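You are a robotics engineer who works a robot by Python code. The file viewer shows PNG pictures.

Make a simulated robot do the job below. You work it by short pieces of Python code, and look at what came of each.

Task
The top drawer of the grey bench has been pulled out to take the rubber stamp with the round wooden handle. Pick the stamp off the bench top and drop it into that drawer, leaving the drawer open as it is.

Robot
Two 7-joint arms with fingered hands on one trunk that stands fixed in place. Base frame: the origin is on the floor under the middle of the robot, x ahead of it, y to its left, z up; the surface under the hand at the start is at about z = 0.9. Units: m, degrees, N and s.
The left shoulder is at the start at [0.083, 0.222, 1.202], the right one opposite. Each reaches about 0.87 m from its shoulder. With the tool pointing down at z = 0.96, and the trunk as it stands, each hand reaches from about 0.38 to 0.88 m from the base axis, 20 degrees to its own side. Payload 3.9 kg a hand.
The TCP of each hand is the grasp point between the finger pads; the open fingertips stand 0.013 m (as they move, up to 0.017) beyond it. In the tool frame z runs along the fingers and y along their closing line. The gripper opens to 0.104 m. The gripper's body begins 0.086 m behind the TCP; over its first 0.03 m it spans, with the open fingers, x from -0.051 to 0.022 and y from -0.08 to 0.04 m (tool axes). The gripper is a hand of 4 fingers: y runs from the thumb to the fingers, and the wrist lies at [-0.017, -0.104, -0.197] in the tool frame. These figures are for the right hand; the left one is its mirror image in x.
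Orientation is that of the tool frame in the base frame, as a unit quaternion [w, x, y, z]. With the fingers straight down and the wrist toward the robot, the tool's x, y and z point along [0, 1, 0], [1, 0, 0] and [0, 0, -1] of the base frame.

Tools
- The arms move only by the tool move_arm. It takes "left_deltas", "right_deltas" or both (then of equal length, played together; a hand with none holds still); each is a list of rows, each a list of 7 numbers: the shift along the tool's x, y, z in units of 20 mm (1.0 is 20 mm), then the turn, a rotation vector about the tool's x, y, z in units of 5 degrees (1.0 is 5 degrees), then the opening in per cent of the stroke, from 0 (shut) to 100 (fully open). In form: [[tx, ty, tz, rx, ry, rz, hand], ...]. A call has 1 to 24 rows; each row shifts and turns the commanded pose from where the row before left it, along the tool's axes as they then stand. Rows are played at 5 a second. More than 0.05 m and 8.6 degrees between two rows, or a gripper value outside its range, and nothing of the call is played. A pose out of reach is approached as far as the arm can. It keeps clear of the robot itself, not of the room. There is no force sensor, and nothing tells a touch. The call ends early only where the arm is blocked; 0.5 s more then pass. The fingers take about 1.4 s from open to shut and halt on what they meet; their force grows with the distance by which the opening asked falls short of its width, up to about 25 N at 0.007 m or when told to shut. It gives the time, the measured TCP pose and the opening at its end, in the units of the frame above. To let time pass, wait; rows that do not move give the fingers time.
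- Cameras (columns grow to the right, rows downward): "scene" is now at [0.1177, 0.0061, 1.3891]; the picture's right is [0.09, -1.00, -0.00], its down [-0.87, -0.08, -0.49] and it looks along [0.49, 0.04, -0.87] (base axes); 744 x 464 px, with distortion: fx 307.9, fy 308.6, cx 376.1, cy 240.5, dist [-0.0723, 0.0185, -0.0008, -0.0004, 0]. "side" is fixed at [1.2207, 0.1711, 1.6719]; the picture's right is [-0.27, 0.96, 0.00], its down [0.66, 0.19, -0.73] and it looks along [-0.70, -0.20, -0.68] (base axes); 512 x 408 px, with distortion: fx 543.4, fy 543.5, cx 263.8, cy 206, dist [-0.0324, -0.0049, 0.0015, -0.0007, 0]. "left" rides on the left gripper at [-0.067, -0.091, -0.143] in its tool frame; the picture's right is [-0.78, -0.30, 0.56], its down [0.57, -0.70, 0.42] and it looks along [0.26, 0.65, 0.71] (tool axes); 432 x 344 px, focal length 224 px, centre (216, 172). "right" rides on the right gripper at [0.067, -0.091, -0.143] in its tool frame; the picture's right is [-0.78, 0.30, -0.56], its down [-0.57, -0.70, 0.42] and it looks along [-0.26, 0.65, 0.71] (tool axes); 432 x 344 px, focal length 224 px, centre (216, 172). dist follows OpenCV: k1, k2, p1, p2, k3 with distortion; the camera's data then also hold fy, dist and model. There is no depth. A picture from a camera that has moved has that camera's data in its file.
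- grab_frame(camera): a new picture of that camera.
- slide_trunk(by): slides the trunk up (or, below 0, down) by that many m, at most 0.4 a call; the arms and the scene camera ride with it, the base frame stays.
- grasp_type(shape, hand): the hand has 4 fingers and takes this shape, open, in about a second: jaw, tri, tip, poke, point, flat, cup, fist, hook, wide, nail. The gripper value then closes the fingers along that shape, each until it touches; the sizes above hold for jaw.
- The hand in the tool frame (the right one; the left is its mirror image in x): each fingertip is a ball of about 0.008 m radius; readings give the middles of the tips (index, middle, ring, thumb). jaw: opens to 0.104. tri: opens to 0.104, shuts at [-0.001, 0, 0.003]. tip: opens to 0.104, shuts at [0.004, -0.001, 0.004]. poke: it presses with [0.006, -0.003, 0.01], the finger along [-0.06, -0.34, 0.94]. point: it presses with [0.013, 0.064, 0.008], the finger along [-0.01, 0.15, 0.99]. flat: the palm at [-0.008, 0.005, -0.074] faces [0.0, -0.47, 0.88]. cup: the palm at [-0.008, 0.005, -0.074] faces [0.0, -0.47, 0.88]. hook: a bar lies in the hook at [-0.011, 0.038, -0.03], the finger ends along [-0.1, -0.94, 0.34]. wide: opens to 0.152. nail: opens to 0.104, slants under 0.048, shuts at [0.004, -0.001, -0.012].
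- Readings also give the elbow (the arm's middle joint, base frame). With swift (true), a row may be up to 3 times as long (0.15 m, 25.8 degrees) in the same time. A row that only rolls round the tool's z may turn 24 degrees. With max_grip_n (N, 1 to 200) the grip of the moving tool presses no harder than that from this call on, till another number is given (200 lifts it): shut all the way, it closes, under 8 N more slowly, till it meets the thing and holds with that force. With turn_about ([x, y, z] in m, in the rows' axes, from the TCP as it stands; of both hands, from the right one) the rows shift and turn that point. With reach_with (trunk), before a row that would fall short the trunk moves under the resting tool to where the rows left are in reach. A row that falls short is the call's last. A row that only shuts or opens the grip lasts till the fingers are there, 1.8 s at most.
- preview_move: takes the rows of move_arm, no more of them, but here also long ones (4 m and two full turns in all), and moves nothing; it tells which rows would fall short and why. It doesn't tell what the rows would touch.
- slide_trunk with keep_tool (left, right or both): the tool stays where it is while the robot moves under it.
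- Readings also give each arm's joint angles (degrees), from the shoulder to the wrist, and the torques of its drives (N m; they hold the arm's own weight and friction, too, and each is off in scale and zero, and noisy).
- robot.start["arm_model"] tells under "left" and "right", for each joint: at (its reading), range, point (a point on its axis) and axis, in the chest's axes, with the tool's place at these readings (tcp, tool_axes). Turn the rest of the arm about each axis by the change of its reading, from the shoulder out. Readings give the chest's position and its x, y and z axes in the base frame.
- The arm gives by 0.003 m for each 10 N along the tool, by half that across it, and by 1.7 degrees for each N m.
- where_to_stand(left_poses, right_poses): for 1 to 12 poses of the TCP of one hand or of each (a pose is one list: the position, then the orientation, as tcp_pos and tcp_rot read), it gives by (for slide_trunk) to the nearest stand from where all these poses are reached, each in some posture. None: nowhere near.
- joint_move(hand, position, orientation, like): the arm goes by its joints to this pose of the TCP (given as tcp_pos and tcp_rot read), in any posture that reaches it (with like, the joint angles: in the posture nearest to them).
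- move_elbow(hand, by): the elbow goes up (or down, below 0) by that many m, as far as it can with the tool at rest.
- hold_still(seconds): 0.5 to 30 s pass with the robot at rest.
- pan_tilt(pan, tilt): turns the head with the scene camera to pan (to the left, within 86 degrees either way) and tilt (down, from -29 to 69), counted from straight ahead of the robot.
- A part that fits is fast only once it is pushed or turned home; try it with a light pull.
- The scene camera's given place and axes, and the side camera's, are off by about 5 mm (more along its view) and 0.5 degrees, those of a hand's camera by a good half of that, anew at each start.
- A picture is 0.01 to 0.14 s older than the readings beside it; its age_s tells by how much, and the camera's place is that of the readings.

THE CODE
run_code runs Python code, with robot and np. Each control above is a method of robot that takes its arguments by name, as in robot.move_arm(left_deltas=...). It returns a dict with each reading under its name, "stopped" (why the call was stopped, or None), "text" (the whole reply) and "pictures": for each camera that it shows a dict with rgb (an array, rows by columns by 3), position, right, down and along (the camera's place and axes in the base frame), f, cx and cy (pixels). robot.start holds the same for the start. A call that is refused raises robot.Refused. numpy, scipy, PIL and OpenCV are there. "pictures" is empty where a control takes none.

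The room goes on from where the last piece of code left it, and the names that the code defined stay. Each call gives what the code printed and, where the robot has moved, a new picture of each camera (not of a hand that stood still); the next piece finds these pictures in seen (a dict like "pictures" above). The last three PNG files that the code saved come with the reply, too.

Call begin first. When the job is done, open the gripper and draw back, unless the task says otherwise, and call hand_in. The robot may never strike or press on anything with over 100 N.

Request:
begin()

```text
The code runs in /workdir/runs/start0.
t: 0.0
left_tcp_pos: [0.571, 0.2044, 1.1162]
left_tcp_rot: [0.001, 0.706, 0.708, 0.0]
left_gripper_width: 0.1035
left_shape: jaw
left_fingertips: [[-0.0121, 0.0596, 0.0024], [0.0111, 0.0597, 0.0036], [0.0347, 0.0605, 0.0003], [0.0004, -0.0597, 0.0005]]
left_joint angles: [40.7, 33.3, -11.0, 120.2, 32.5, -113.0, 36.4]
left_joint torques: [13.7, 4.53, 4.74, 2.38, -0.94, 0.6, 0.06]
left_elbow: [0.2889, 0.351, 1.0437]
right_tcp_pos: [0.5538, -0.25, 1.1562]
right_tcp_rot: [0.001, 0.706, 0.708, 0.0]
right_gripper_width: 0.1034
right_shape: jaw
right_fingertips: [[0.0126, 0.0584, 0.0028], [-0.011, 0.0599, 0.0046], [-0.0347, 0.059, -0.0004], [-0.0001, -0.06, 0.0009]]
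right_joint angles: [53.9, 80.9, -24.0, 104.0, -103.4, 84.8, -147.0]
right_joint torques: [17.12, 9.06, 6.8, -0.77, 0.12, -0.89, -0.08]
right_elbow: [0.2162, -0.481, 1.2241]
trunk travel left (down, up): [-0.65, 0.29]
chest position: [0.0001, 0.0009, 1.1964]
chest axes: [[1.0, 0.0004, -0.0002], [-0.0004, 1.0, 0.0], [0.0002, 0.0, 1.0]]
head pan, tilt: [5.2, 60.6]
at 0 s; pictures: scene, right, left, side
```

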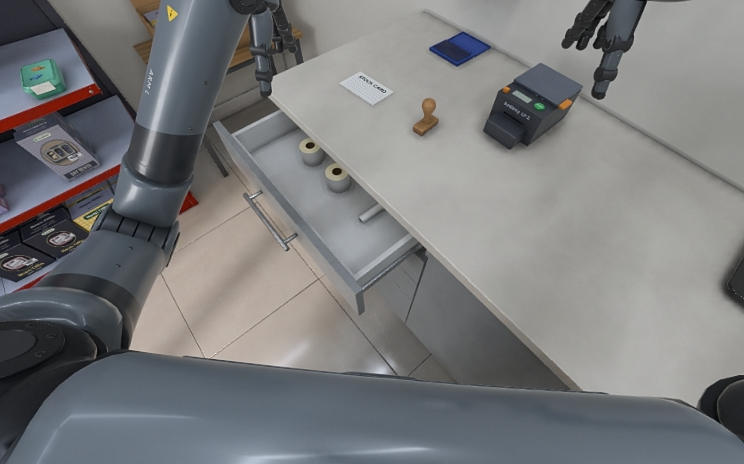

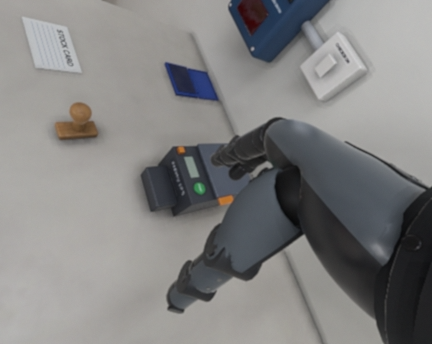

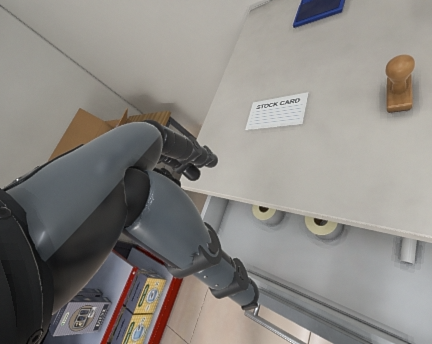

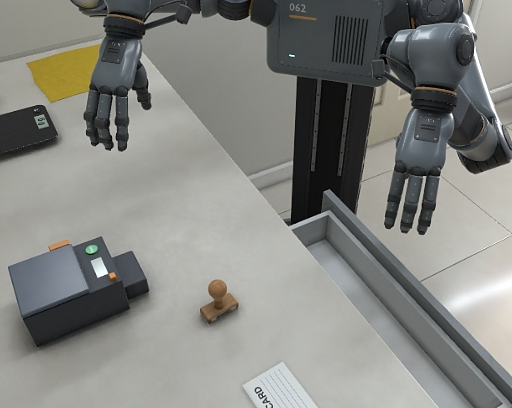

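```python
import cv2, PIL.Image as I
from scipy.spatial.transform import Rotation as Ro
S=robot.start
print(S.keys())
P=S['pictures']
for k,v in P.items():
    print(k,{a:b for a,b in v.items() if a!='rgb'})
def crop(p,box,name,sc=5):
    im=I.fromarray(p['rgb']).crop(box); im=im.resize((im.width*sc,im.height*sc),I.BICUBIC); im.save(name)
crop(P['scene'],(390,80,470,150),'a.png',10)
crop(P['side'],(180,265,260,335),'b.png',10)
crop(P['left'],(360,45,432,125),'c.png',10)
```

```text
dict_keys(['stopped', 'text', 't', 'left_tcp_pos', 'left_tcp_rot', 'left_gripper_width', 'left_shape', 'left_fingertips', 'left_joint angles', 'left_joint torques', 'left_elbow', 'right_tcp_pos', 'right_tcp_rot', 'right_gripper_width', 'right_shape', 'right_fingertips', 'right_joint angles', 'right_joint torques', 'right_elbow', 'trunk travel left (down, up)', 'chest position', 'chest axes', 'head pan, tilt', 'pictures', 'arm_model'])
scene {'position': array([0.1177, 0.0061, 1.3891]), 'right': array([ 9.140e-02, -9.958e-01, -1.000e-04]), 'down': array([-0.8675, -0.0796, -0.491 ]), 'along': array([ 0.4889,  0.0449, -0.8712]), 'f': 307.9, 'cx': 376.1, 'cy': 240.5, 'fy': 308.6, 'dist': array([-0.0723,  0.0185, -0.0008, -0.0004,  0.    ]), 'model': 'radial', 'age_s': 0.042}
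right {'position': array([ 0.4648, -0.1861,  1.3007]), 'right': array([ 0.2979, -0.7742,  0.5586]), 'down': array([-0.6999, -0.575 , -0.4237]), 'along': array([ 0.6492, -0.2647, -0.7131]), 'f': 224.4, 'cx': 216.0, 'cy': 172.0, 'age_s': 0.041}
left {'position': array([0.4799, 0.1355, 1.2593]), 'right': array([-0.2954, -0.7764, -0.5566]), 'down': array([-0.7037,  0.5709, -0.4229]), 'along': array([ 0.6461,  0.2668, -0.7151]), 'f': 224.4, 'cx': 216.0, 'cy': 172.0, 'age_s': 0.018}
side {'position': array([1.2207, 0.1711, 1.6719]), 'right': array([-0.272 ,  0.9623,  0.    ]), 'down': array([ 0.6586,  0.1862, -0.7291]), 'along': array([-0.7016, -0.1983, -0.6844]), 'f': 543.4, 'cx': 263.8, 'cy': 206.0, 'fy': 543.5, 'dist': array([-0.0324, -0.0049,  0.0015, -0.0007,  0.    ]), 'model': 'radial', 'age_s': 0.039}
at 0 s; pictures: a.png, b.png, c.png
```

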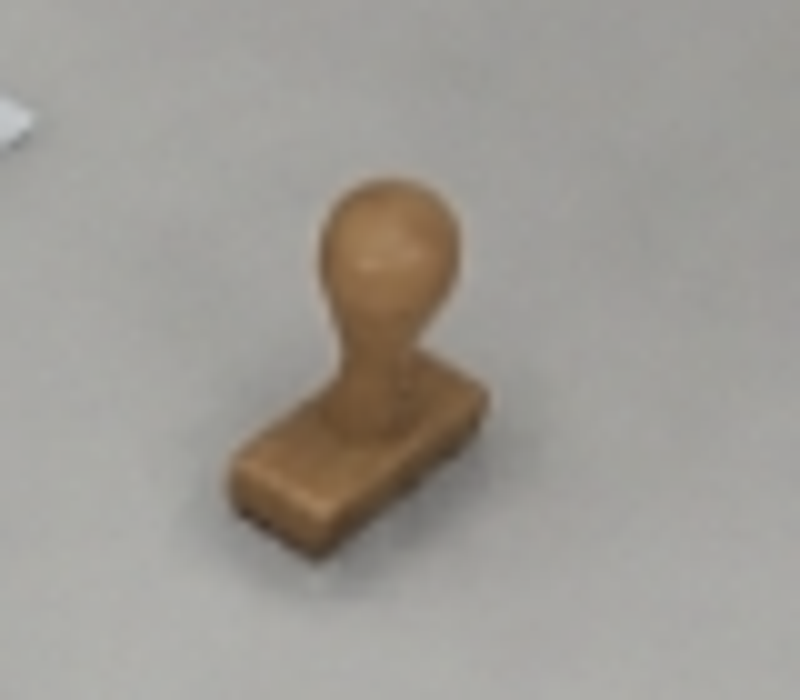

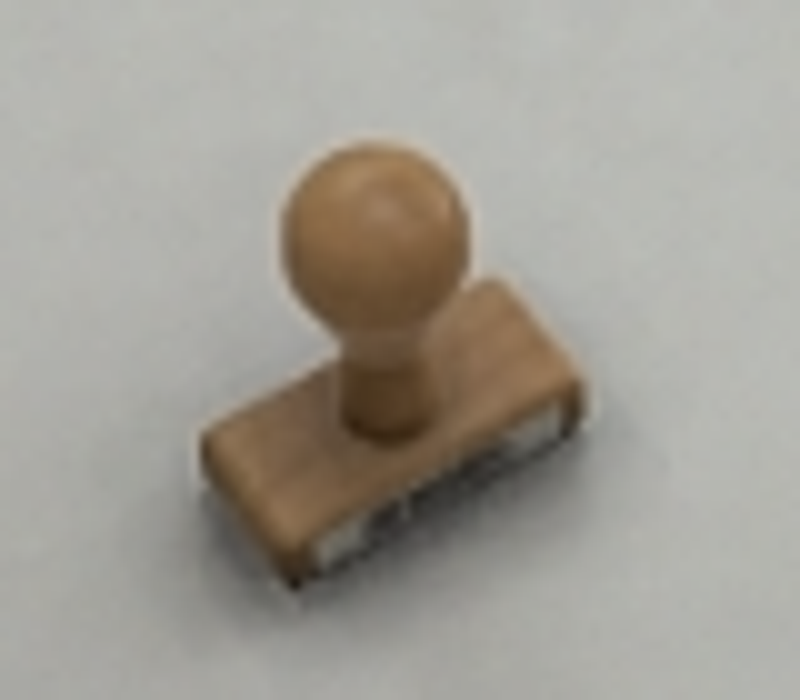

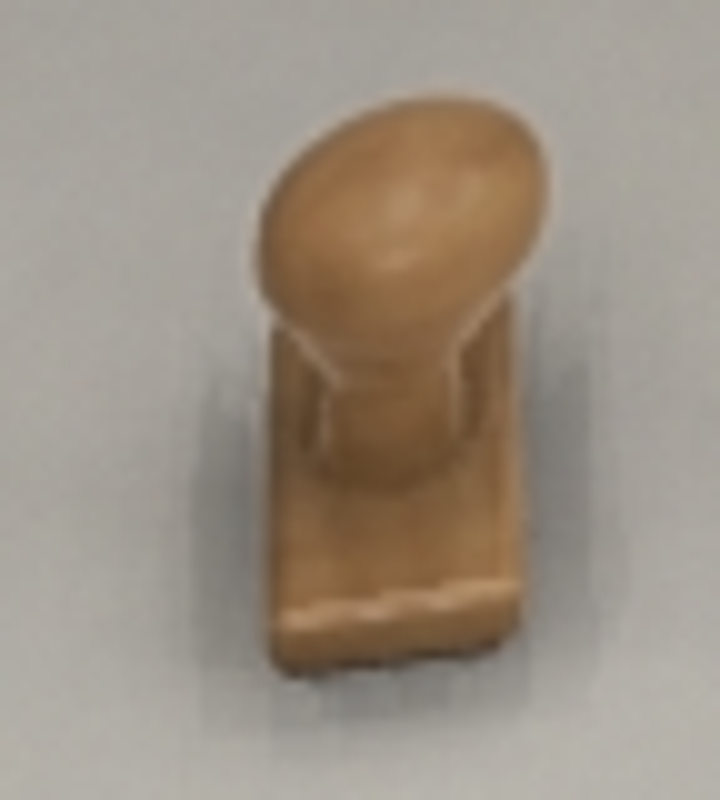

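```python
def ray(p,u,v):
    K=np.array([[p['f'],0,p['cx']],[0,p.get('fy',p['f']),p['cy']],[0,0,1.]])
    x,y=cv2.undistortPoints(np.array([[[u,v]]],float),K,np.array(p.get('dist',np.zeros(5)),float))[0,0]
    d=x*p['right']+y*p['down']+p['along']; return np.array(p['position']),d/np.linalg.norm(d)
def tri(*obs):
    A=np.zeros((3,3));b=np.zeros(3);rs=[ray(*o) for o in obs]
    for o,d in rs:
        M=np.eye(3)-np.outer(d,d);A+=M;b+=M@o
    x=np.linalg.solve(A,b)
    return x.round(4),[round(float(np.linalg.norm(np.cross(x-o,d))),4) for o,d in rs]
def onz(p,u,v,z):
    o,d=ray(p,u,v);return (o+d*(z-o[2])/d[2]).round(4)
def proj(p,X):
    X=np.atleast_2d(X)-p['position']
    c=np.stack([X@p['right'],X@p['down'],X@p['along']],1)
    K=np.array([[p['f'],0,p['cx']],[0,p.get('fy',p['f']),p['cy']],[0,0,1.]])
    return cv2.projectPoints(c,np.zeros(3),np.zeros(3),K,np.array(p.get('dist',np.zeros(5)),float))[0][:,0]
sc,sd,L,Rr=P['scene'],P['side'],P['left'],P['right']
print('knob',tri((sc,428.5,104.3),(sd,217.1,288.5),(L,399.8,66.5),(Rr,80,112)))
print('knob',tri((sc,428.5,104.3),(sd,217.1,288.5)))
print('knob',tri((L,399.8,66.5),(Rr,80,112)))
crop(sc,(190,60,460,330),'a.png',4)
crop(sd,(270,170,512,408),'b.png',4)
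crop(Rr,(0,0,150,160),'c.png',6)
```

```text
knob (array([ 0.7032, -0.0559,  0.962 ]), [0.0019, 0.0015, 0.003, 0.0015])
knob (array([ 0.7042, -0.0544,  0.9616]), [0.0003, 0.0003])
knob (array([ 0.7013, -0.0574,  0.9645]), [0.0012, 0.0012])
at 0 s; pictures: a.png, b.png, c.png
```

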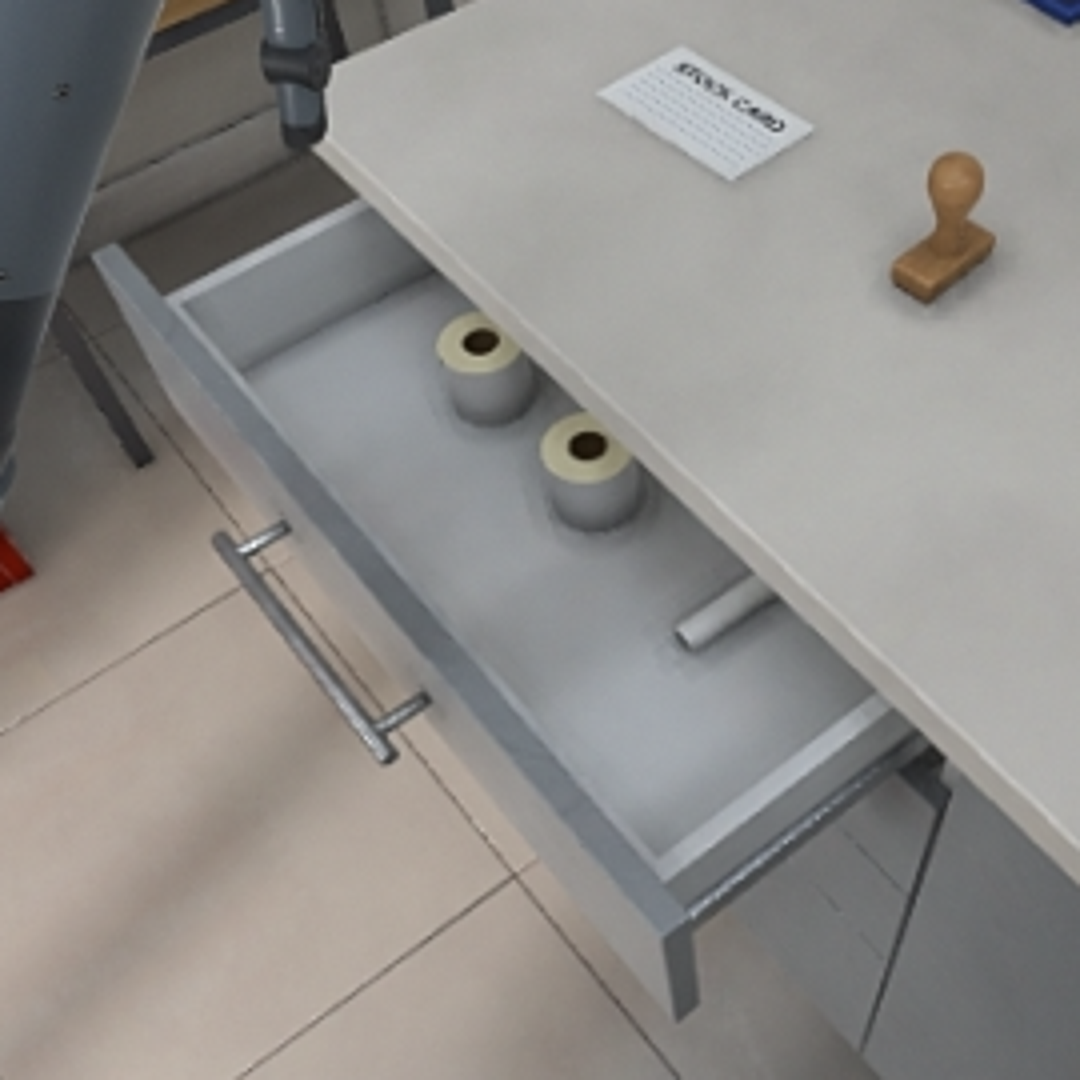

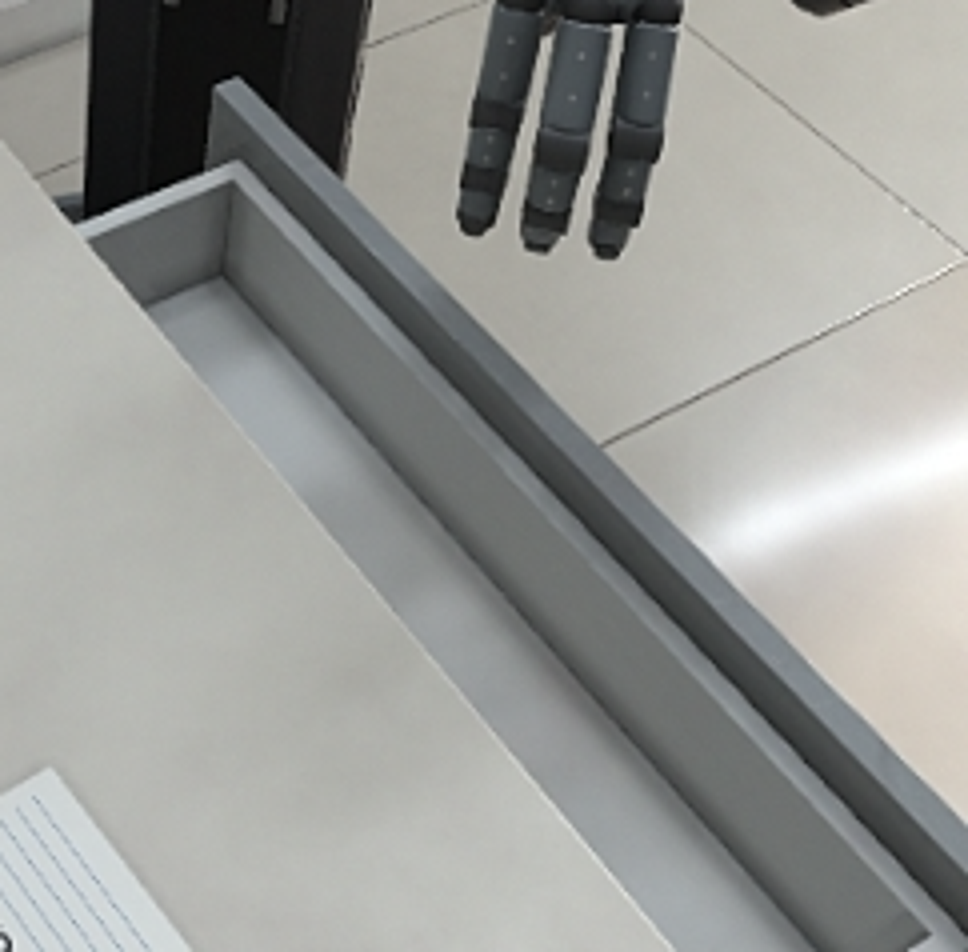

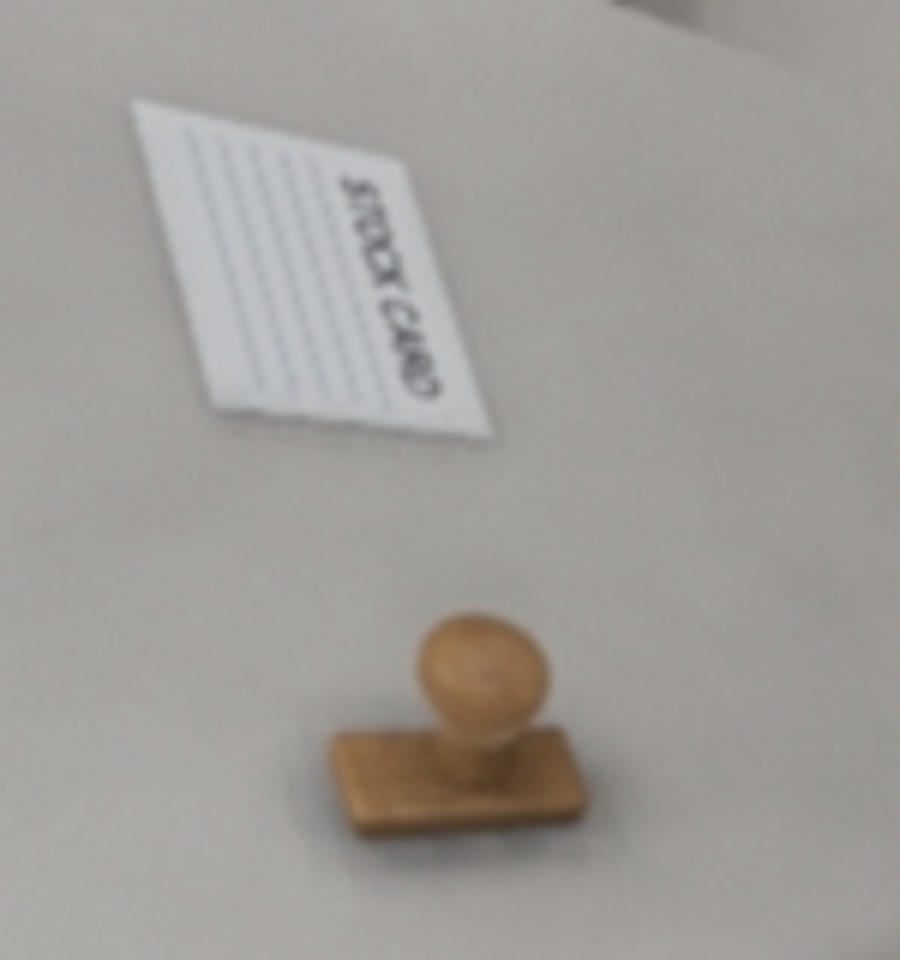

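```python
def c1(x,y): return (sc,190+x/4-.5,60+y/4-.5)
def c2(x,y): return (sd,270+x/4-.5,170+y/4-.5)
def c3(x,y): return (Rr,x/6-.5,y/6-.5)
print('card corner near-right',tri(c1(733,181),c2(50,768),c3(214,406),(L,302.5,124)))
print('card corner far-right',tri(c1(815,128),c3(492,438),(L,308,92),(sd,242,385)))
print('card corner near-left',tri(c1(597,95),c3(131,100),(L,245.5,129.5)))
print('front top corner outer',tri(c1(665,935),c2(238,77)))
print('front top corner inner',tri(c1(692,920),c2(215,86)))
print('box inner top corner',tri(c1(658,857),c2(232,181)))
for z in (0.9,):
    print('edge',[onz(*c1(*q),z) for q in [(320,140),(700,490),(1080,855)]],[onz(*c2(*q),z) for q in [(2,142),(300,500),(672,950)]])
# floor of drawer corner along side ray
for z in (0.74,.76,.78,.8): print(z,onz(*c2(221,273),z),onz(*c1(245,372),z))
print('stamp base top corners', [onz(sc,390+x/10-.5,80+y/10-.5,0.917) for x,y in [(232,465),(322,515),(490,395),(415,348)]])
print('stamp base top corners', [onz(sd,180+x/10-.5,265+y/10-.5,0.917) for x,y in [(200,440),(290,550),(585,380),(495,278)]])
```

```text
card corner near-right (array([0.7698, 0.0728, 0.9022]), [0.0014, 0.0015, 0.0011, 0.0031])
card corner far-right (array([0.8268, 0.0245, 0.9034]), [0.0028, 0.0009, 0.0034, 0.0009])
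card corner near-left (array([0.848 , 0.1669, 0.9055]), [0.0039, 0.0005, 0.0034])
front top corner outer (array([0.3005, 0.0612, 0.8658]), [0.0019, 0.0019])
front top corner inner (array([0.3093, 0.0501, 0.864 ]), [0.0018, 0.0018])
box inner top corner (array([0.351 , 0.0714, 0.8343]), [0.0005, 0.0005])
edge [array([0.794 , 0.3426, 0.9   ]), array([0.5265, 0.0675, 0.9   ]), array([ 0.3407, -0.1184,  0.9   ])] [array([ 0.423, -0.041,  0.9  ]), array([0.6107, 0.1472, 0.9   ]), array([0.7813, 0.3174, 0.9   ])]
0.74 [0.3315 0.0693 0.74  ] [0.7432 0.4336 0.74  ]
0.76 [0.3506 0.0715 0.76  ] [0.7239 0.4204 0.76  ]
0.78 [0.3697 0.0737 0.78  ] [0.7047 0.4072 0.78  ]
0.8 [0.3888 0.0758 0.8   ] [0.6854 0.3941 0.8   ]
stamp base top corners [array([ 0.6844, -0.0248,  0.917 ]), array([ 0.67  , -0.0452,  0.917 ]), array([ 0.7145, -0.0834,  0.917 ]), array([ 0.7292, -0.0661,  0.917 ])]
stamp base top corners [array([ 0.7201, -0.0834,  0.917 ]), array([ 0.7369, -0.0611,  0.917 ]), array([ 0.6904, -0.0245,  0.917 ]), array([ 0.6739, -0.0462,  0.917 ])]
at 0 s; pictures: none, as the robot has not moved
```

```python
e=np.array([1,1,0])/2**.5; n=np.array([1,-1,0])/2**.5
def en(X): return np.array([X@e,X@n,X[2]]).round(3)
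print('roll1',en(tri(c1(481,342),(L,264,208))[0]),'roll2',en(tri(c1(588,446),(L,321,221))[0]))
print('tube end',en(tri(c1(685,638),(L,407,262))[0]))
st=robot.pan_tilt(pan=45,tilt=40)
print(st['text'])
```

```text
roll1 [0.667 0.338 0.814] roll2 [0.548 0.338 0.816]
tube end [0.422 0.312 0.773]
t: 1.5
left_tcp_pos: [0.5712, 0.2044, 1.116]
left_tcp_rot: [0.001, 0.706, 0.708, 0.0]
left_gripper_width: 0.1035
left_shape: jaw
left_fingertips: [[-0.0121, 0.0596, 0.0024], [0.0111, 0.0597, 0.0036], [0.0347, 0.0605, 0.0003], [0.0004, -0.0597, 0.0005]]
left_joint angles: [40.7, 33.3, -11.0, 120.2, 32.4, -112.9, 36.4]
left_joint torques: [13.14, 4.7, 4.7, 2.48, -0.92, 0.55, 0.14]
left_elbow: [0.2889, 0.351, 1.0437]
right_tcp_pos: [0.5538, -0.2503, 1.1561]
right_tcp_rot: [0.001, 0.706, 0.708, 0.0]
right_gripper_width: 0.1034
right_shape: jaw
right_fingertips: [[0.0126, 0.0584, 0.0028], [-0.011, 0.0599, 0.0046], [-0.0347, 0.059, -0.0004], [-0.0001, -0.06, 0.0009]]
right_joint angles: [53.9, 80.9, -24.0, 104.0, -103.4, 84.8, -147.1]
right_joint torques: [17.4, 8.81, 6.85, -0.5, 0.11, -0.88, -0.08]
right_elbow: [0.2162, -0.481, 1.2241]
trunk travel left (down, up): [-0.65, 0.29]
chest position: [0.0001, 0.0009, 1.1964]
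chest axes: [[1.0, -0.0001, -0.0002], [0.0001, 1.0, 0.0], [0.0002, 0.0, 1.0]]
head pan, tilt: [45.0, 40.0]
at 1 s; pictures: scene, side
```

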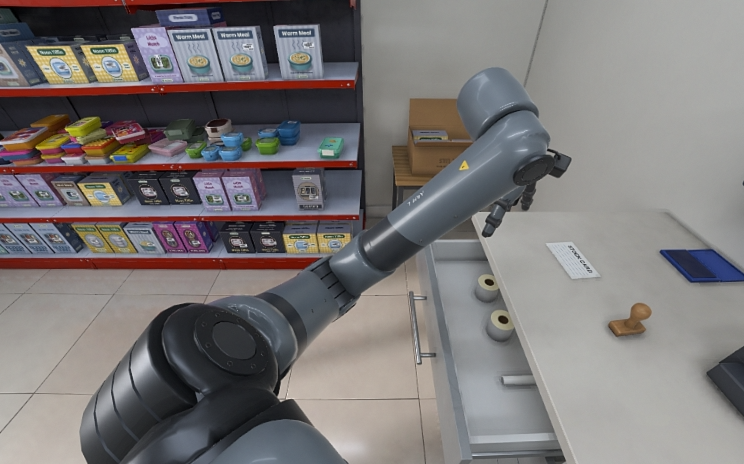

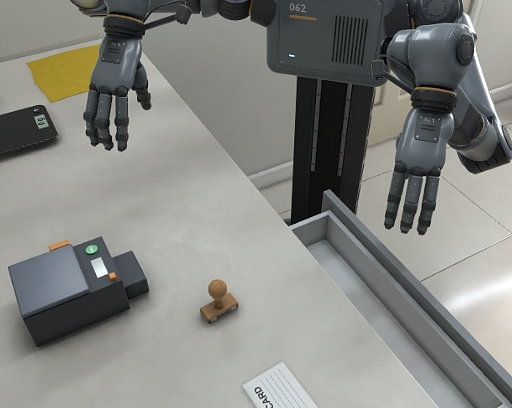

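```python
s2=seen['scene']
print('tube',en(onz(s2,502,380,.772)),'knob',tri((s2,640,311),(sd,217.1,288.5),(sc,428.5,104.3)))
def q2R(q): return Ro.from_quat([q[1],q[2],q[3],q[0]])
def R2q(R): q=R.as_quat(); return [float(q[3]),float(q[0]),float(q[1]),float(q[2])]
def down(yaw):
    return Ro.from_euler('z',yaw,degrees=True)*Ro.from_matrix(np.array([[0,1,0],[1,0,0],[0,0,-1.]]).T)
def rows_to(hand,pos,R=None,grip=100,step=0.025,ang=6,frm=None):
    p0,R0=frm if frm else (np.array(st[hand+'_tcp_pos']),q2R(st[hand+'_tcp_rot']))
    if R is None:R=R0
    d=np.array(pos)-p0; rv=(R0.inv()*R).as_rotvec()
    N=int(max(1,np.ceil(np.linalg.norm(d)/step),np.ceil(np.degrees(np.linalg.norm(rv))/ang)))
    out=[]
    for i in range(N):
        Ri=R0*Ro.from_rotvec(rv*i/N)
        out.append([*map(float,Ri.inv().apply(d/N)/0.02),*map(float,np.degrees(rv/N)/5),grip])
    return out
def go(hand,pos,R=None,grip=100,step=0.025,ang=6,**kw):
    global st
    rows=rows_to(hand,pos,R,grip,step,ang)
    for i in range(0,len(rows),24):
        st=robot.move_arm(**{hand+'_deltas':rows[i:i+24]},**kw)
        if st['stopped']: print('STOPPED',st['stopped']);break
    print(hand,st[hand+'_tcp_pos'],st[hand+'_tcp_rot'],st[hand+'_gripper_width'],'elbow',st[hand+'_elbow'],st[hand+'_joint angles'])
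print(robot.preview_move(left_deltas=rows_to('left',[0.47,0.47,1.14]))['text'])
knob=np.array([0.703,-0.056,0.962])
drop=0.45*e+0.25*n+np.array([0,0,0.822])
print(drop)
print(robot.where_to_stand(right_poses=[[*knob,*R2q(down(45))],[*(knob+[0,0,.1]),*R2q(down(45))],[*drop,*R2q(down(45))],[*(drop+[0,0,.2]),*R2q(down(45))]])['text'])
path=[knob+[0,0,.12],knob,knob+[0,0,.08],drop+[0,0,.2],drop]
rows=[];frm=None
for p in path:
    rows+=rows_to('right',p,down(45),step=.08,ang=15,frm=frm);frm=(p,down(45))
print(len(rows));print(robot.preview_move(right_deltas=rows)['text'])
```

```text
tube [0.425 0.307 0.772] knob (array([ 0.7039, -0.0536,  0.9609]), [0.0019, 0.0012, 0.0008])
every row is in reach
left fingertips at the last pose, as now bent (base frame): [[0.529, 0.458, 1.136], [0.53, 0.481, 1.135], [0.53, 0.505, 1.139], [0.41, 0.47, 1.138]]
[0.49497475 0.14142136 0.822     ]
by: 0.0
15
right hand would fall short: row 3, 4, 5, 6, 7, 8, 9, 10 (row 3: joint 7 at its end (1 is at the shoulder); short by 0.032 m and 6.0 degrees; another posture of the arm reaches the last pose; with reach_with the robot looks for a place from which the rows are in reach)
right fingertips at the last pose, as now bent (base frame): [[0.53, 0.19, 0.82], [0.546, 0.175, 0.819], [0.563, 0.157, 0.823], [0.454, 0.098, 0.822]]
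at 1 s; pictures: scene, side
```

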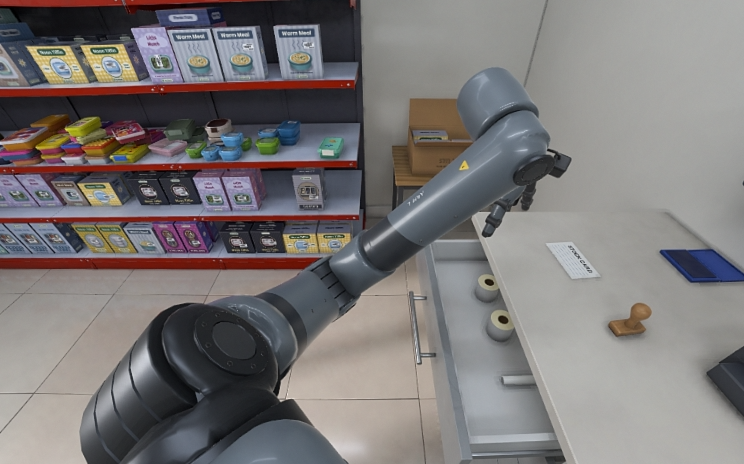

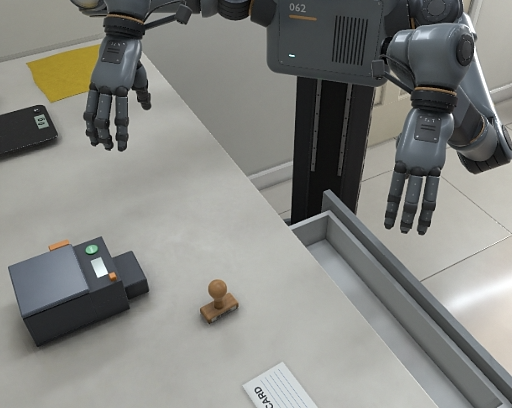

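```python
go('left',[0.47,0.47,1.14],step=0.03)
st=robot.pan_tilt(pan=10,tilt=55)
print(S['arm_model']['right'])
for y1 in (0,15,25,35):
    path=[(knob+[0,0,.12],y1),(knob,y1),(knob+[0,0,.08],y1),(drop+[0,0,.2],45),(drop,45)]
    rows=[];frm=None
    for p,y in path:
        rows+=rows_to('right',p,down(y),step=.08,ang=15,frm=frm);frm=(p,down(y))
    print(y1,len(rows),robot.preview_move(right_deltas=rows)['text'])
```

```text
left [0.4697, 0.4689, 1.1383] [0.001, 0.707, 0.707, 0.0] 0.1035 elbow [0.1224, 0.4852, 1.0827] [6.8, 62.4, 32.8, 120.0, 67.9, -101.1, 14.9]
{'at': [53.89, 80.94, -23.96, 104.0, -103.4, 84.78, -147.02], 'range': [[-66.0, 170.0], [-23.0, 147.0], [-147.0, 147.0], [2.0, 144.0], [-164.0, 164.0], [-115.0, 115.0], [-172.0, 172.0]], 'point': [[0.0698, -0.1535, 0.0001], [0.0864, -0.2205, 0.0082], [0.1174, -0.3015, 0.0096], [0.2145, -0.4808, 0.0262], [0.3095, -0.4463, 0.0768], [0.45, -0.2689, 0.1563], [0.4831, -0.2689, 0.1123]], 'axis': [[-0.0001, -0.9553, 0.2956], [-0.5892, -0.2388, -0.7719], [0.3573, -0.9339, 0.0162], [-0.423, -0.1463, 0.8942], [0.7216, 0.5425, 0.4301], [-0.4351, 0.8386, -0.3278], [0.602, 0.0002, -0.7985]], 'slides': [False, False, False, False, False, False, False], 'tcp': [0.5544, -0.2521, -0.0403], 'tool_axes': [[-0.0004, 1.0, -0.0001], [1.0, 0.0004, 0.0002], [0.0002, -0.0001, -1.0]]}
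0 15 every row is in reach
right fingertips at the last pose, as now bent (base frame): [[0.529, 0.192, 0.82], [0.546, 0.176, 0.819], [0.563, 0.159, 0.823], [0.453, 0.099, 0.822]]
15 15 every row is in reach
right fingertips at the last pose, as now bent (base frame): [[0.529, 0.192, 0.82], [0.546, 0.176, 0.819], [0.562, 0.158, 0.823], [0.453, 0.099, 0.822]]
25 15 every row is in reach
right fingertips at the last pose, as now bent (base frame): [[0.529, 0.192, 0.82], [0.546, 0.176, 0.819], [0.562, 0.158, 0.823], [0.453, 0.099, 0.822]]
35 15 right hand would fall short: row 4, 5, 6, 7, 8, 9 (row 4: joint 7 at its end (1 is at the shoulder); short by 0.05 m and 6.0 degrees; another posture of the arm reaches the last pose; with reach_with the robot looks for a place from which the rows are in reach)
right fingertips at the last pose, as now bent (base frame): [[0.529, 0.192, 0.82], [0.546, 0.176, 0.819], [0.563, 0.159, 0.823], [0.454, 0.099, 0.822]]
at 5 s; pictures: scene, left, side
```

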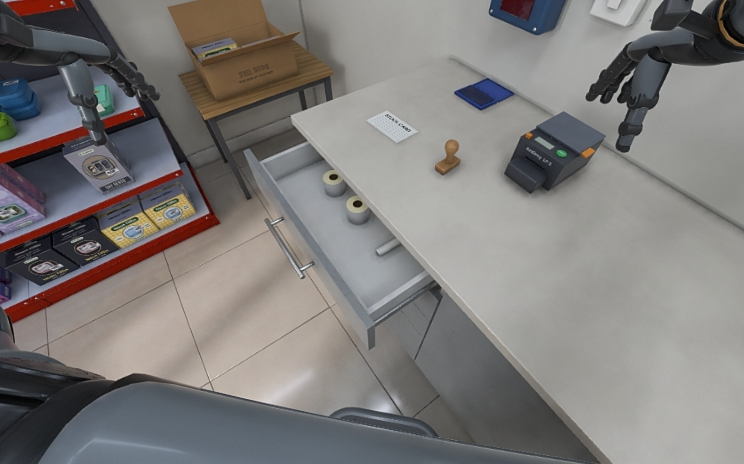

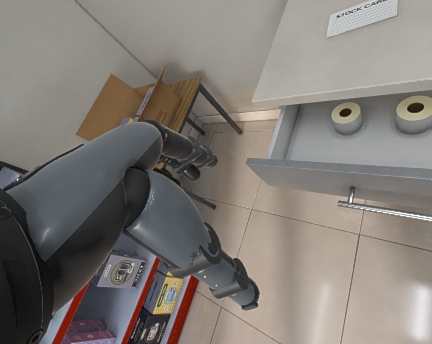

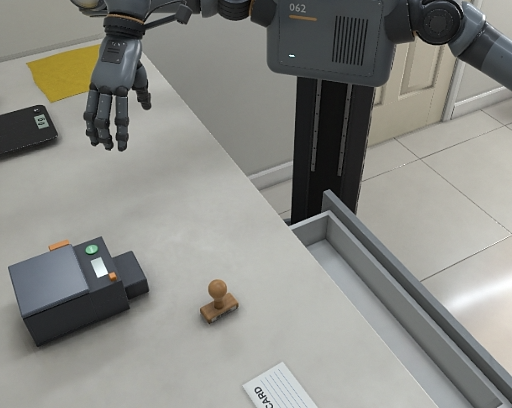

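```python
st=robot.grasp_type(shape='tri',hand='right')
go('right',[0.703,-0.056,1.12],down(15))
go('right',[0.703,-0.056,1.03],down(15),grip=65,step=0.015)
print(st['text'])
```

```text
right [0.7051, -0.0572, 1.1203] [-0.001, 0.612, 0.791, 0.001] 0.1038 elbow [0.3621, -0.3128, 1.2085] [78.6, 39.8, -43.5, 64.9, -118.2, 77.3, -159.5]
right [0.7013, -0.0556, 1.0301] [0.001, 0.607, 0.794, 0.0] 0.0663 elbow [0.3552, -0.3274, 1.1652] [68.8, 38.7, -44.6, 69.0, -123.3, 70.1, -157.7]
t: 10.8
left_tcp_pos: [0.4696, 0.4691, 1.1385]
left_tcp_rot: [0.001, 0.706, 0.708, 0.0]
left_gripper_width: 0.1035
left_shape: jaw
left_fingertips: [[-0.0121, 0.0596, 0.0024], [0.0111, 0.0597, 0.0036], [0.0347, 0.0605, 0.0003], [0.0004, -0.0597, 0.0005]]
left_joint angles: [6.1, 61.8, 32.6, 120.4, 67.3, -100.6, 14.7]
left_joint torques: [7.5, 12.11, 6.21, 1.3, -0.89, 0.7, 0.15]
left_elbow: [0.1197, 0.485, 1.0849]
right_tcp_pos: [0.7013, -0.0556, 1.0301]
right_tcp_rot: [0.001, 0.607, 0.794, 0.0]
right_gripper_width: 0.0663
right_shape: tri
right_fingertips: [[0.0107, 0.0423, 0.0038], [-0.0107, 0.0414, 0.0033], [-0.0299, -0.0077, -0.0537], [-0.0004, -0.0427, 0.0026]]
right_joint angles: [68.8, 38.7, -44.6, 69.0, -123.3, 70.1, -157.7]
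right_joint torques: [26.62, 5.79, 6.59, 2.11, 0.3, -1.0, -0.08]
right_elbow: [0.3552, -0.3274, 1.1652]
right joints allow a turn about the tool's z of: [90.0, -10.0]
trunk travel left (down, up): [-0.65, 0.29]
chest position: [0.0005, -0.0005, 1.2034]
chest axes: [[1.0, 0.0, -0.0001], [0.0, 1.0, 0.0], [0.0001, 0.0, 1.0]]
head pan, tilt: [10.1, 55.0]
at 11 s; pictures: scene, right, side
```

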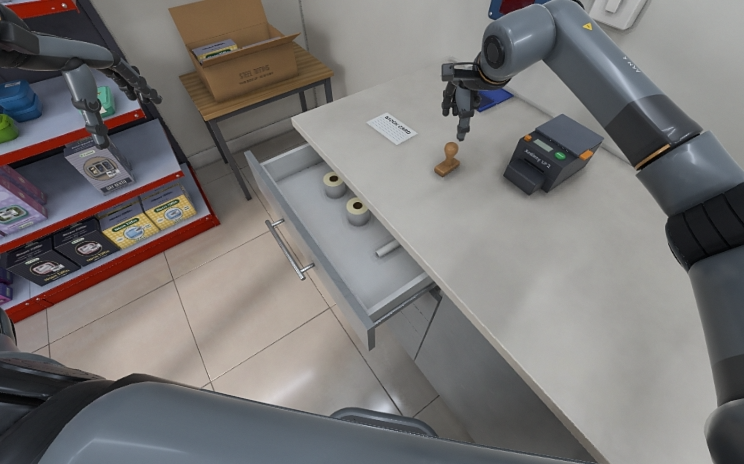

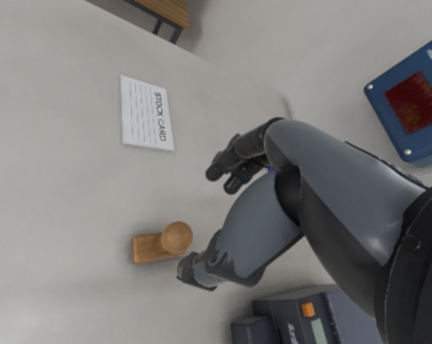

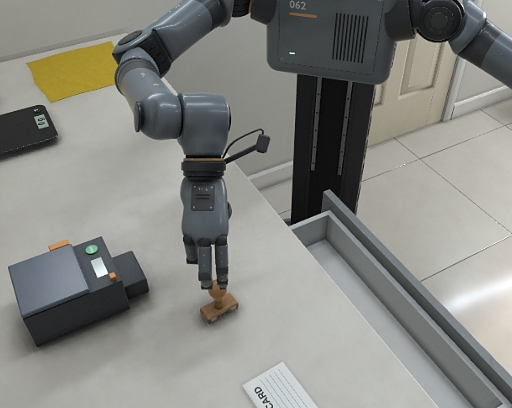

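```python
def tips(st,hand='right'):
    return np.array(st[hand+'_tcp_pos'])+q2R(st[hand+'_tcp_rot']).apply(st[hand+'_fingertips'])
def overlay(p,pts,box,name,s=8):
    im=np.array(I.fromarray(p['rgb']).crop(box).resize(((box[2]-box[0])*s,(box[3]-box[1])*s),I.BICUBIC))
    for u,v in proj(p,np.array(pts,float)):
        cv2.drawMarker(im,(int((u+.5-box[0])*s),int((v+.5-box[1])*s)),(255,0,0),cv2.MARKER_CROSS,14,1)
    I.fromarray(im).save(name)
r2=seen['right']
pts=[*tips(st),knob]
overlay(r2,pts,(120,150,250,300),'a.png',6)
overlay(seen['side'],pts,(175,240,260,335),'b.png',9)
overlay(seen['scene'],pts,(415,90,500,185),'c.png',9)
print(onz(r2,176.5,237,.962),tri((r2,176.5,237),(Rr,80,112)),tri((r2,176.5,237),(Rr,80,112),(sc,428.5,104.3),(sd,217.1,288.5),(L,399.8,66.5)))
```

```text
[ 0.7001 -0.0556  0.962 ] (array([ 0.7016, -0.0562,  0.9607]), [0.0008, 0.0008]) (array([ 0.7025, -0.0559,  0.9619]), [0.0021, 0.001, 0.0021, 0.0018, 0.0032])
at 11 s; pictures: a.png, b.png, c.png
```

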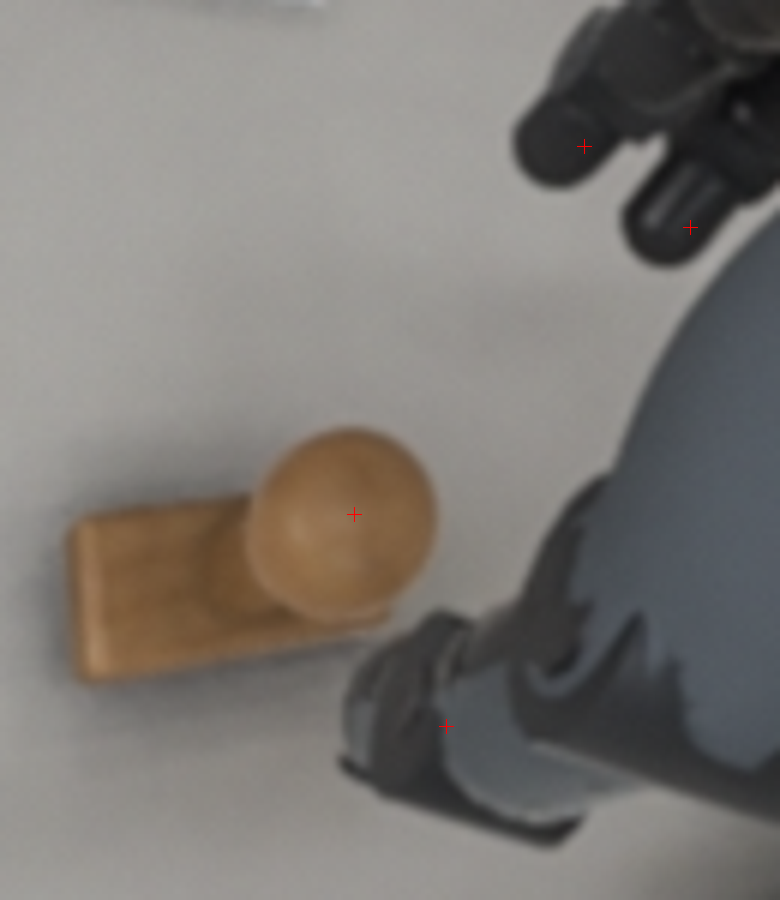

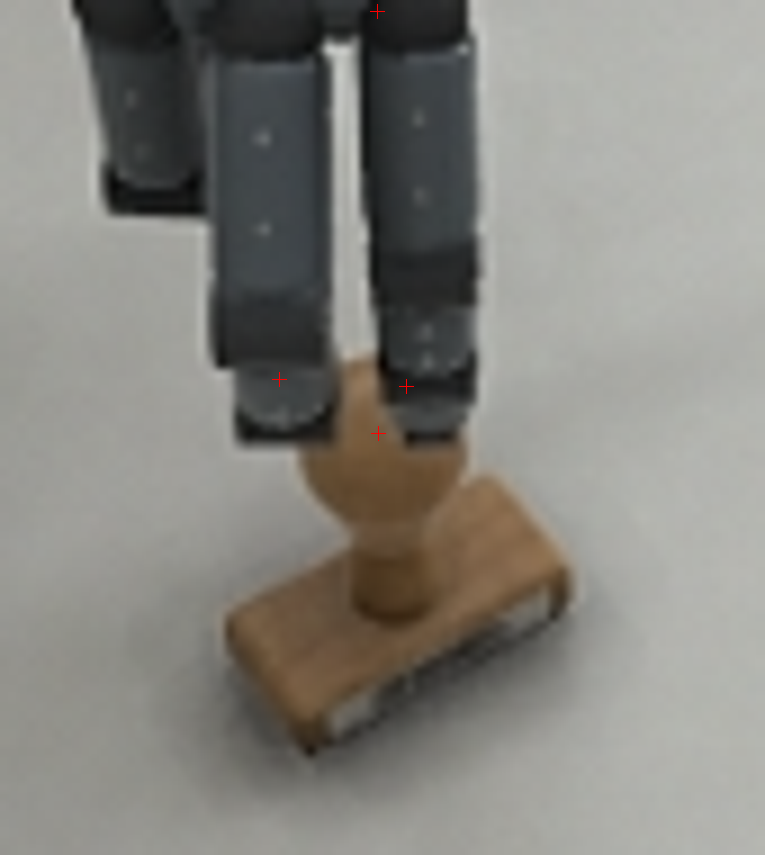

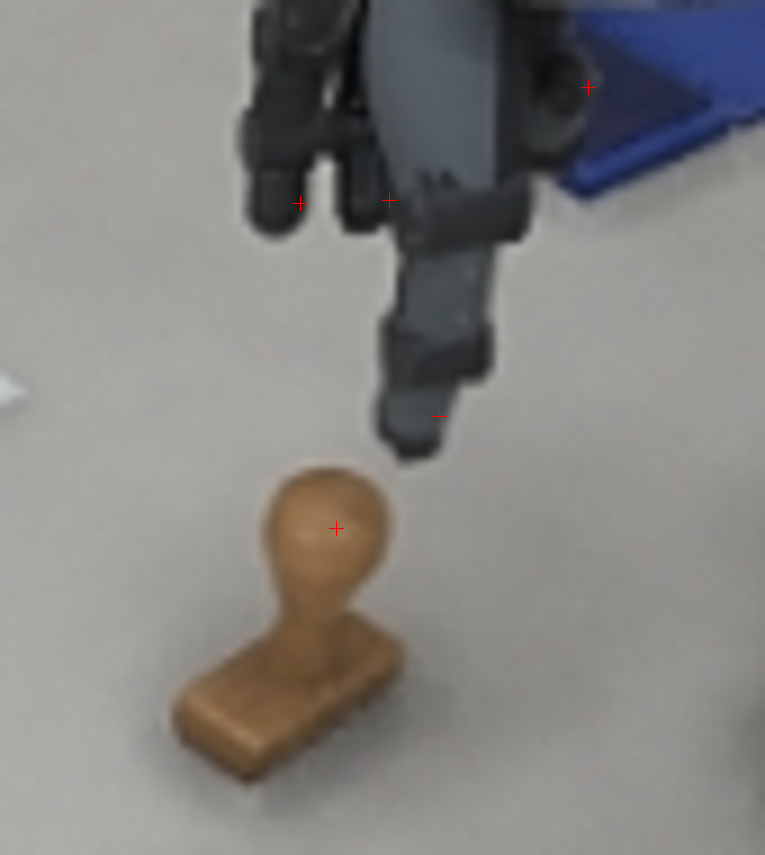

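```python
go('right',[0.7018,-0.058,0.99],down(15),grip=65,step=0.01)
go('right',[0.7018,-0.058,0.961],down(15),grip=65,step=0.007)
pts=[*tips(st),knob,st['right_tcp_pos']]
pics={k:robot.grab_frame(camera=k)['pictures'][k] for k in ('right','side','scene')}
overlay(pics['right'],pts,(150,130,280,300),'a.png',6)
overlay(pics['side'],pts,(175,240,260,335),'b.png',9)
overlay(pics['scene'],pts,(415,100,500,195),'c.png',9)
```

```text
right [0.7039, -0.0575, 0.9893] [0.0, 0.608, 0.794, 0.0] 0.0663 elbow [0.3495, -0.3266, 1.1503] [65.8, 38.0, -46.4, 68.3, -124.6, 66.0, -157.5]
right [0.7006, -0.0574, 0.9629] [0.0, 0.607, 0.794, 0.0] 0.0663 elbow [0.3459, -0.3286, 1.1386] [63.7, 37.8, -47.7, 68.7, -125.7, 63.4, -156.7]
at 14 s; pictures: scene, right, side, a.png, b.png, c.png
```

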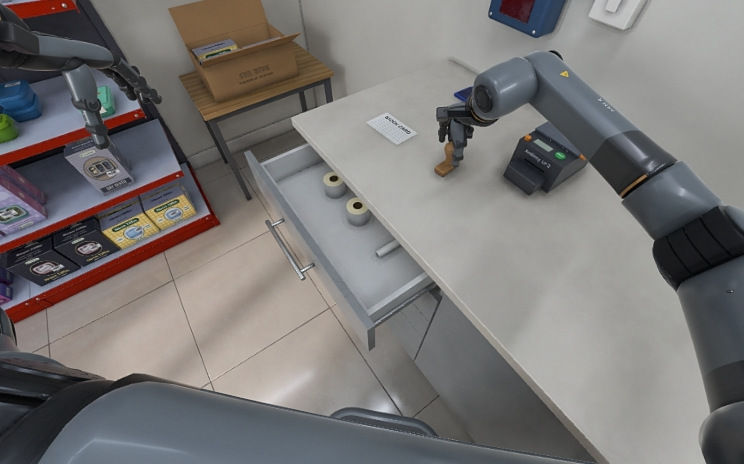

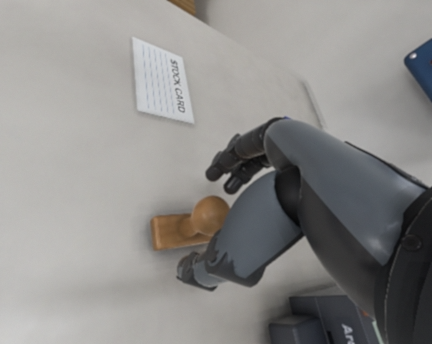

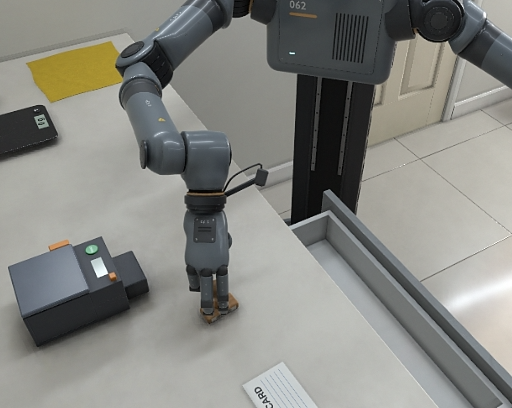

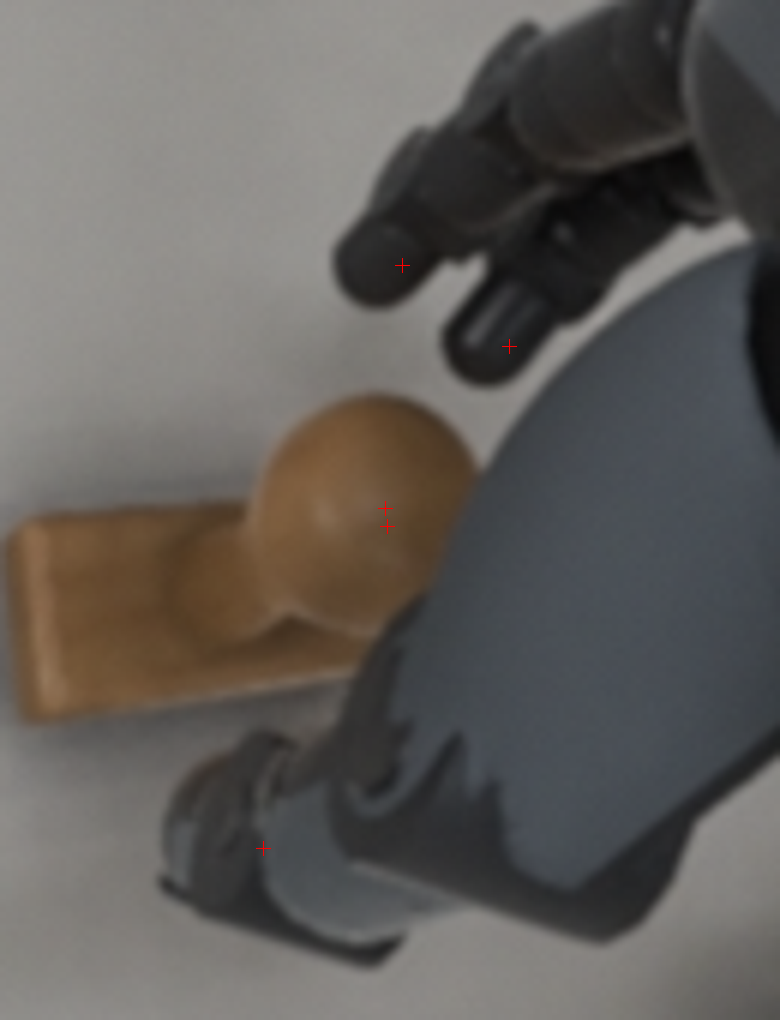

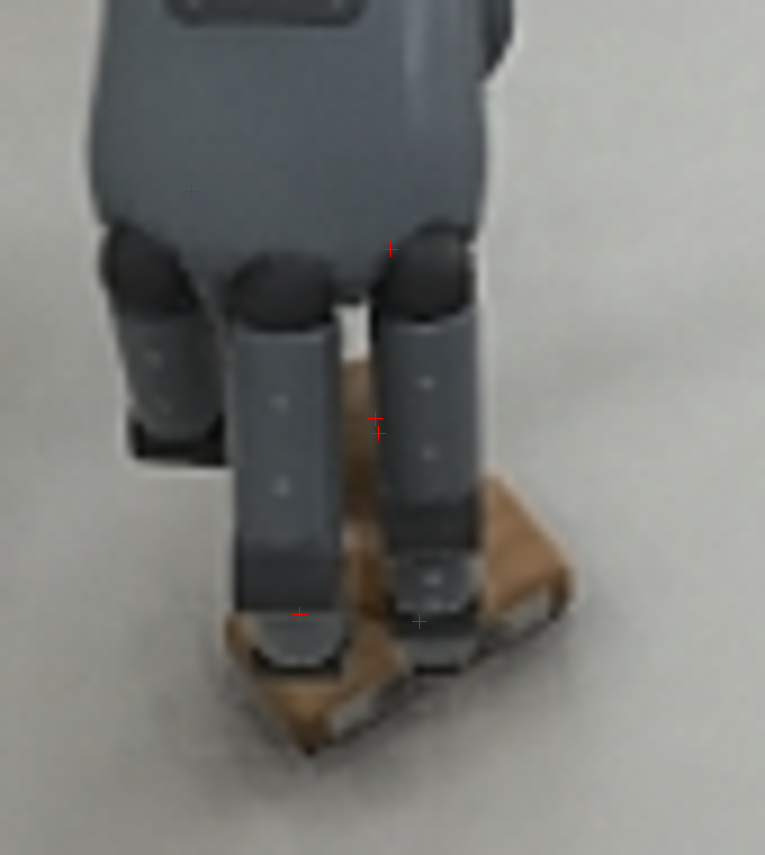

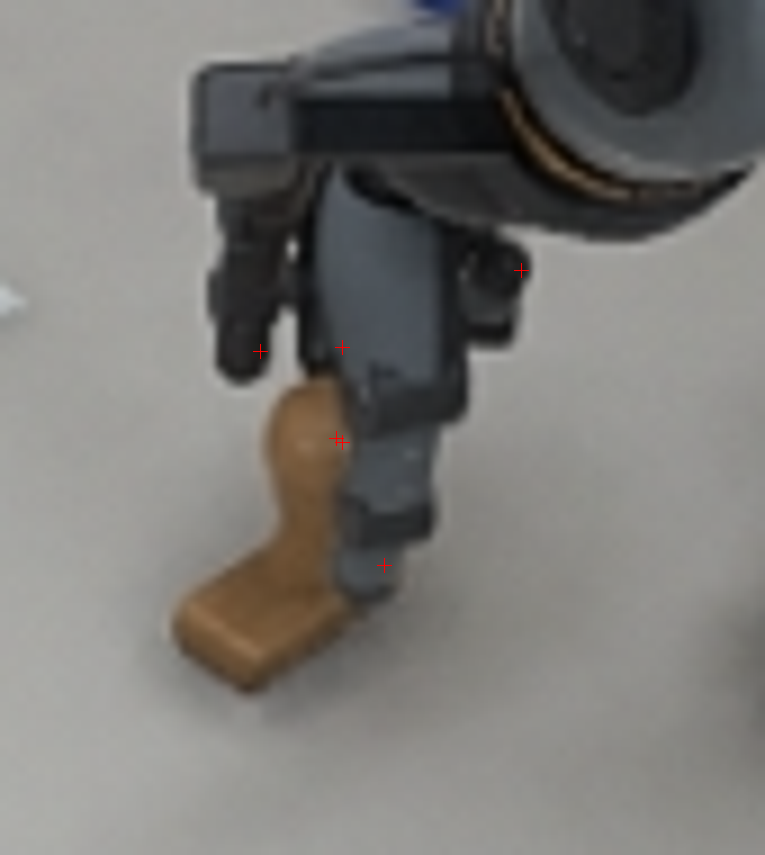

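```python
go('right',[0.7016,-0.0574,0.960],down(15),grip=65,step=0.007)
st=robot.move_arm(right_deltas=[[0,0,0,0,0,0,45],[0,0,0,0,0,0,0],[0,0,0,0,0,0,0],[0,0,0,0,0,0,0]],max_grip_n=10)
print(st['right_tcp_pos'],st['right_gripper_width'],st['right_fingertips'])
crop(st['pictures']['right'],(130,130,280,300),'a.png',5)
st=robot.move_arm(right_deltas=[[0,0,-.3,0,0,0,0]]*5)
print(st['right_tcp_pos'],st['right_gripper_width'],st['right_fingertips'])
crop(st['pictures']['right'],(130,130,280,300),'b.png',5)
crop(st['pictures']['side'],(175,240,260,335),'c.png',8)
```

```text
right [0.7014, -0.0588, 0.9584] [0.001, 0.611, 0.791, 0.0] 0.0663 elbow [0.3504, -0.3253, 1.1366] [63.7, 37.6, -47.9, 68.2, -126.0, 63.2, -156.2]
[0.7016, -0.059, 0.9583] 0.0223 [[0.0086, 0.0166, 0.0043], [-0.0113, 0.0169, 0.0045], [-0.0304, -0.0075, -0.0601], [-0.0001, -0.02, 0.0037]]
Traceback (most recent call last):
  File "code10", line 5, in <module>
    crop(st['pictures']['right'],(130,130,280,300),'a.png',5)
         ~~~~~~~~~~~~~~^^^^^^^^^
KeyError: 'right'
at 17 s; pictures: scene, right, side
```

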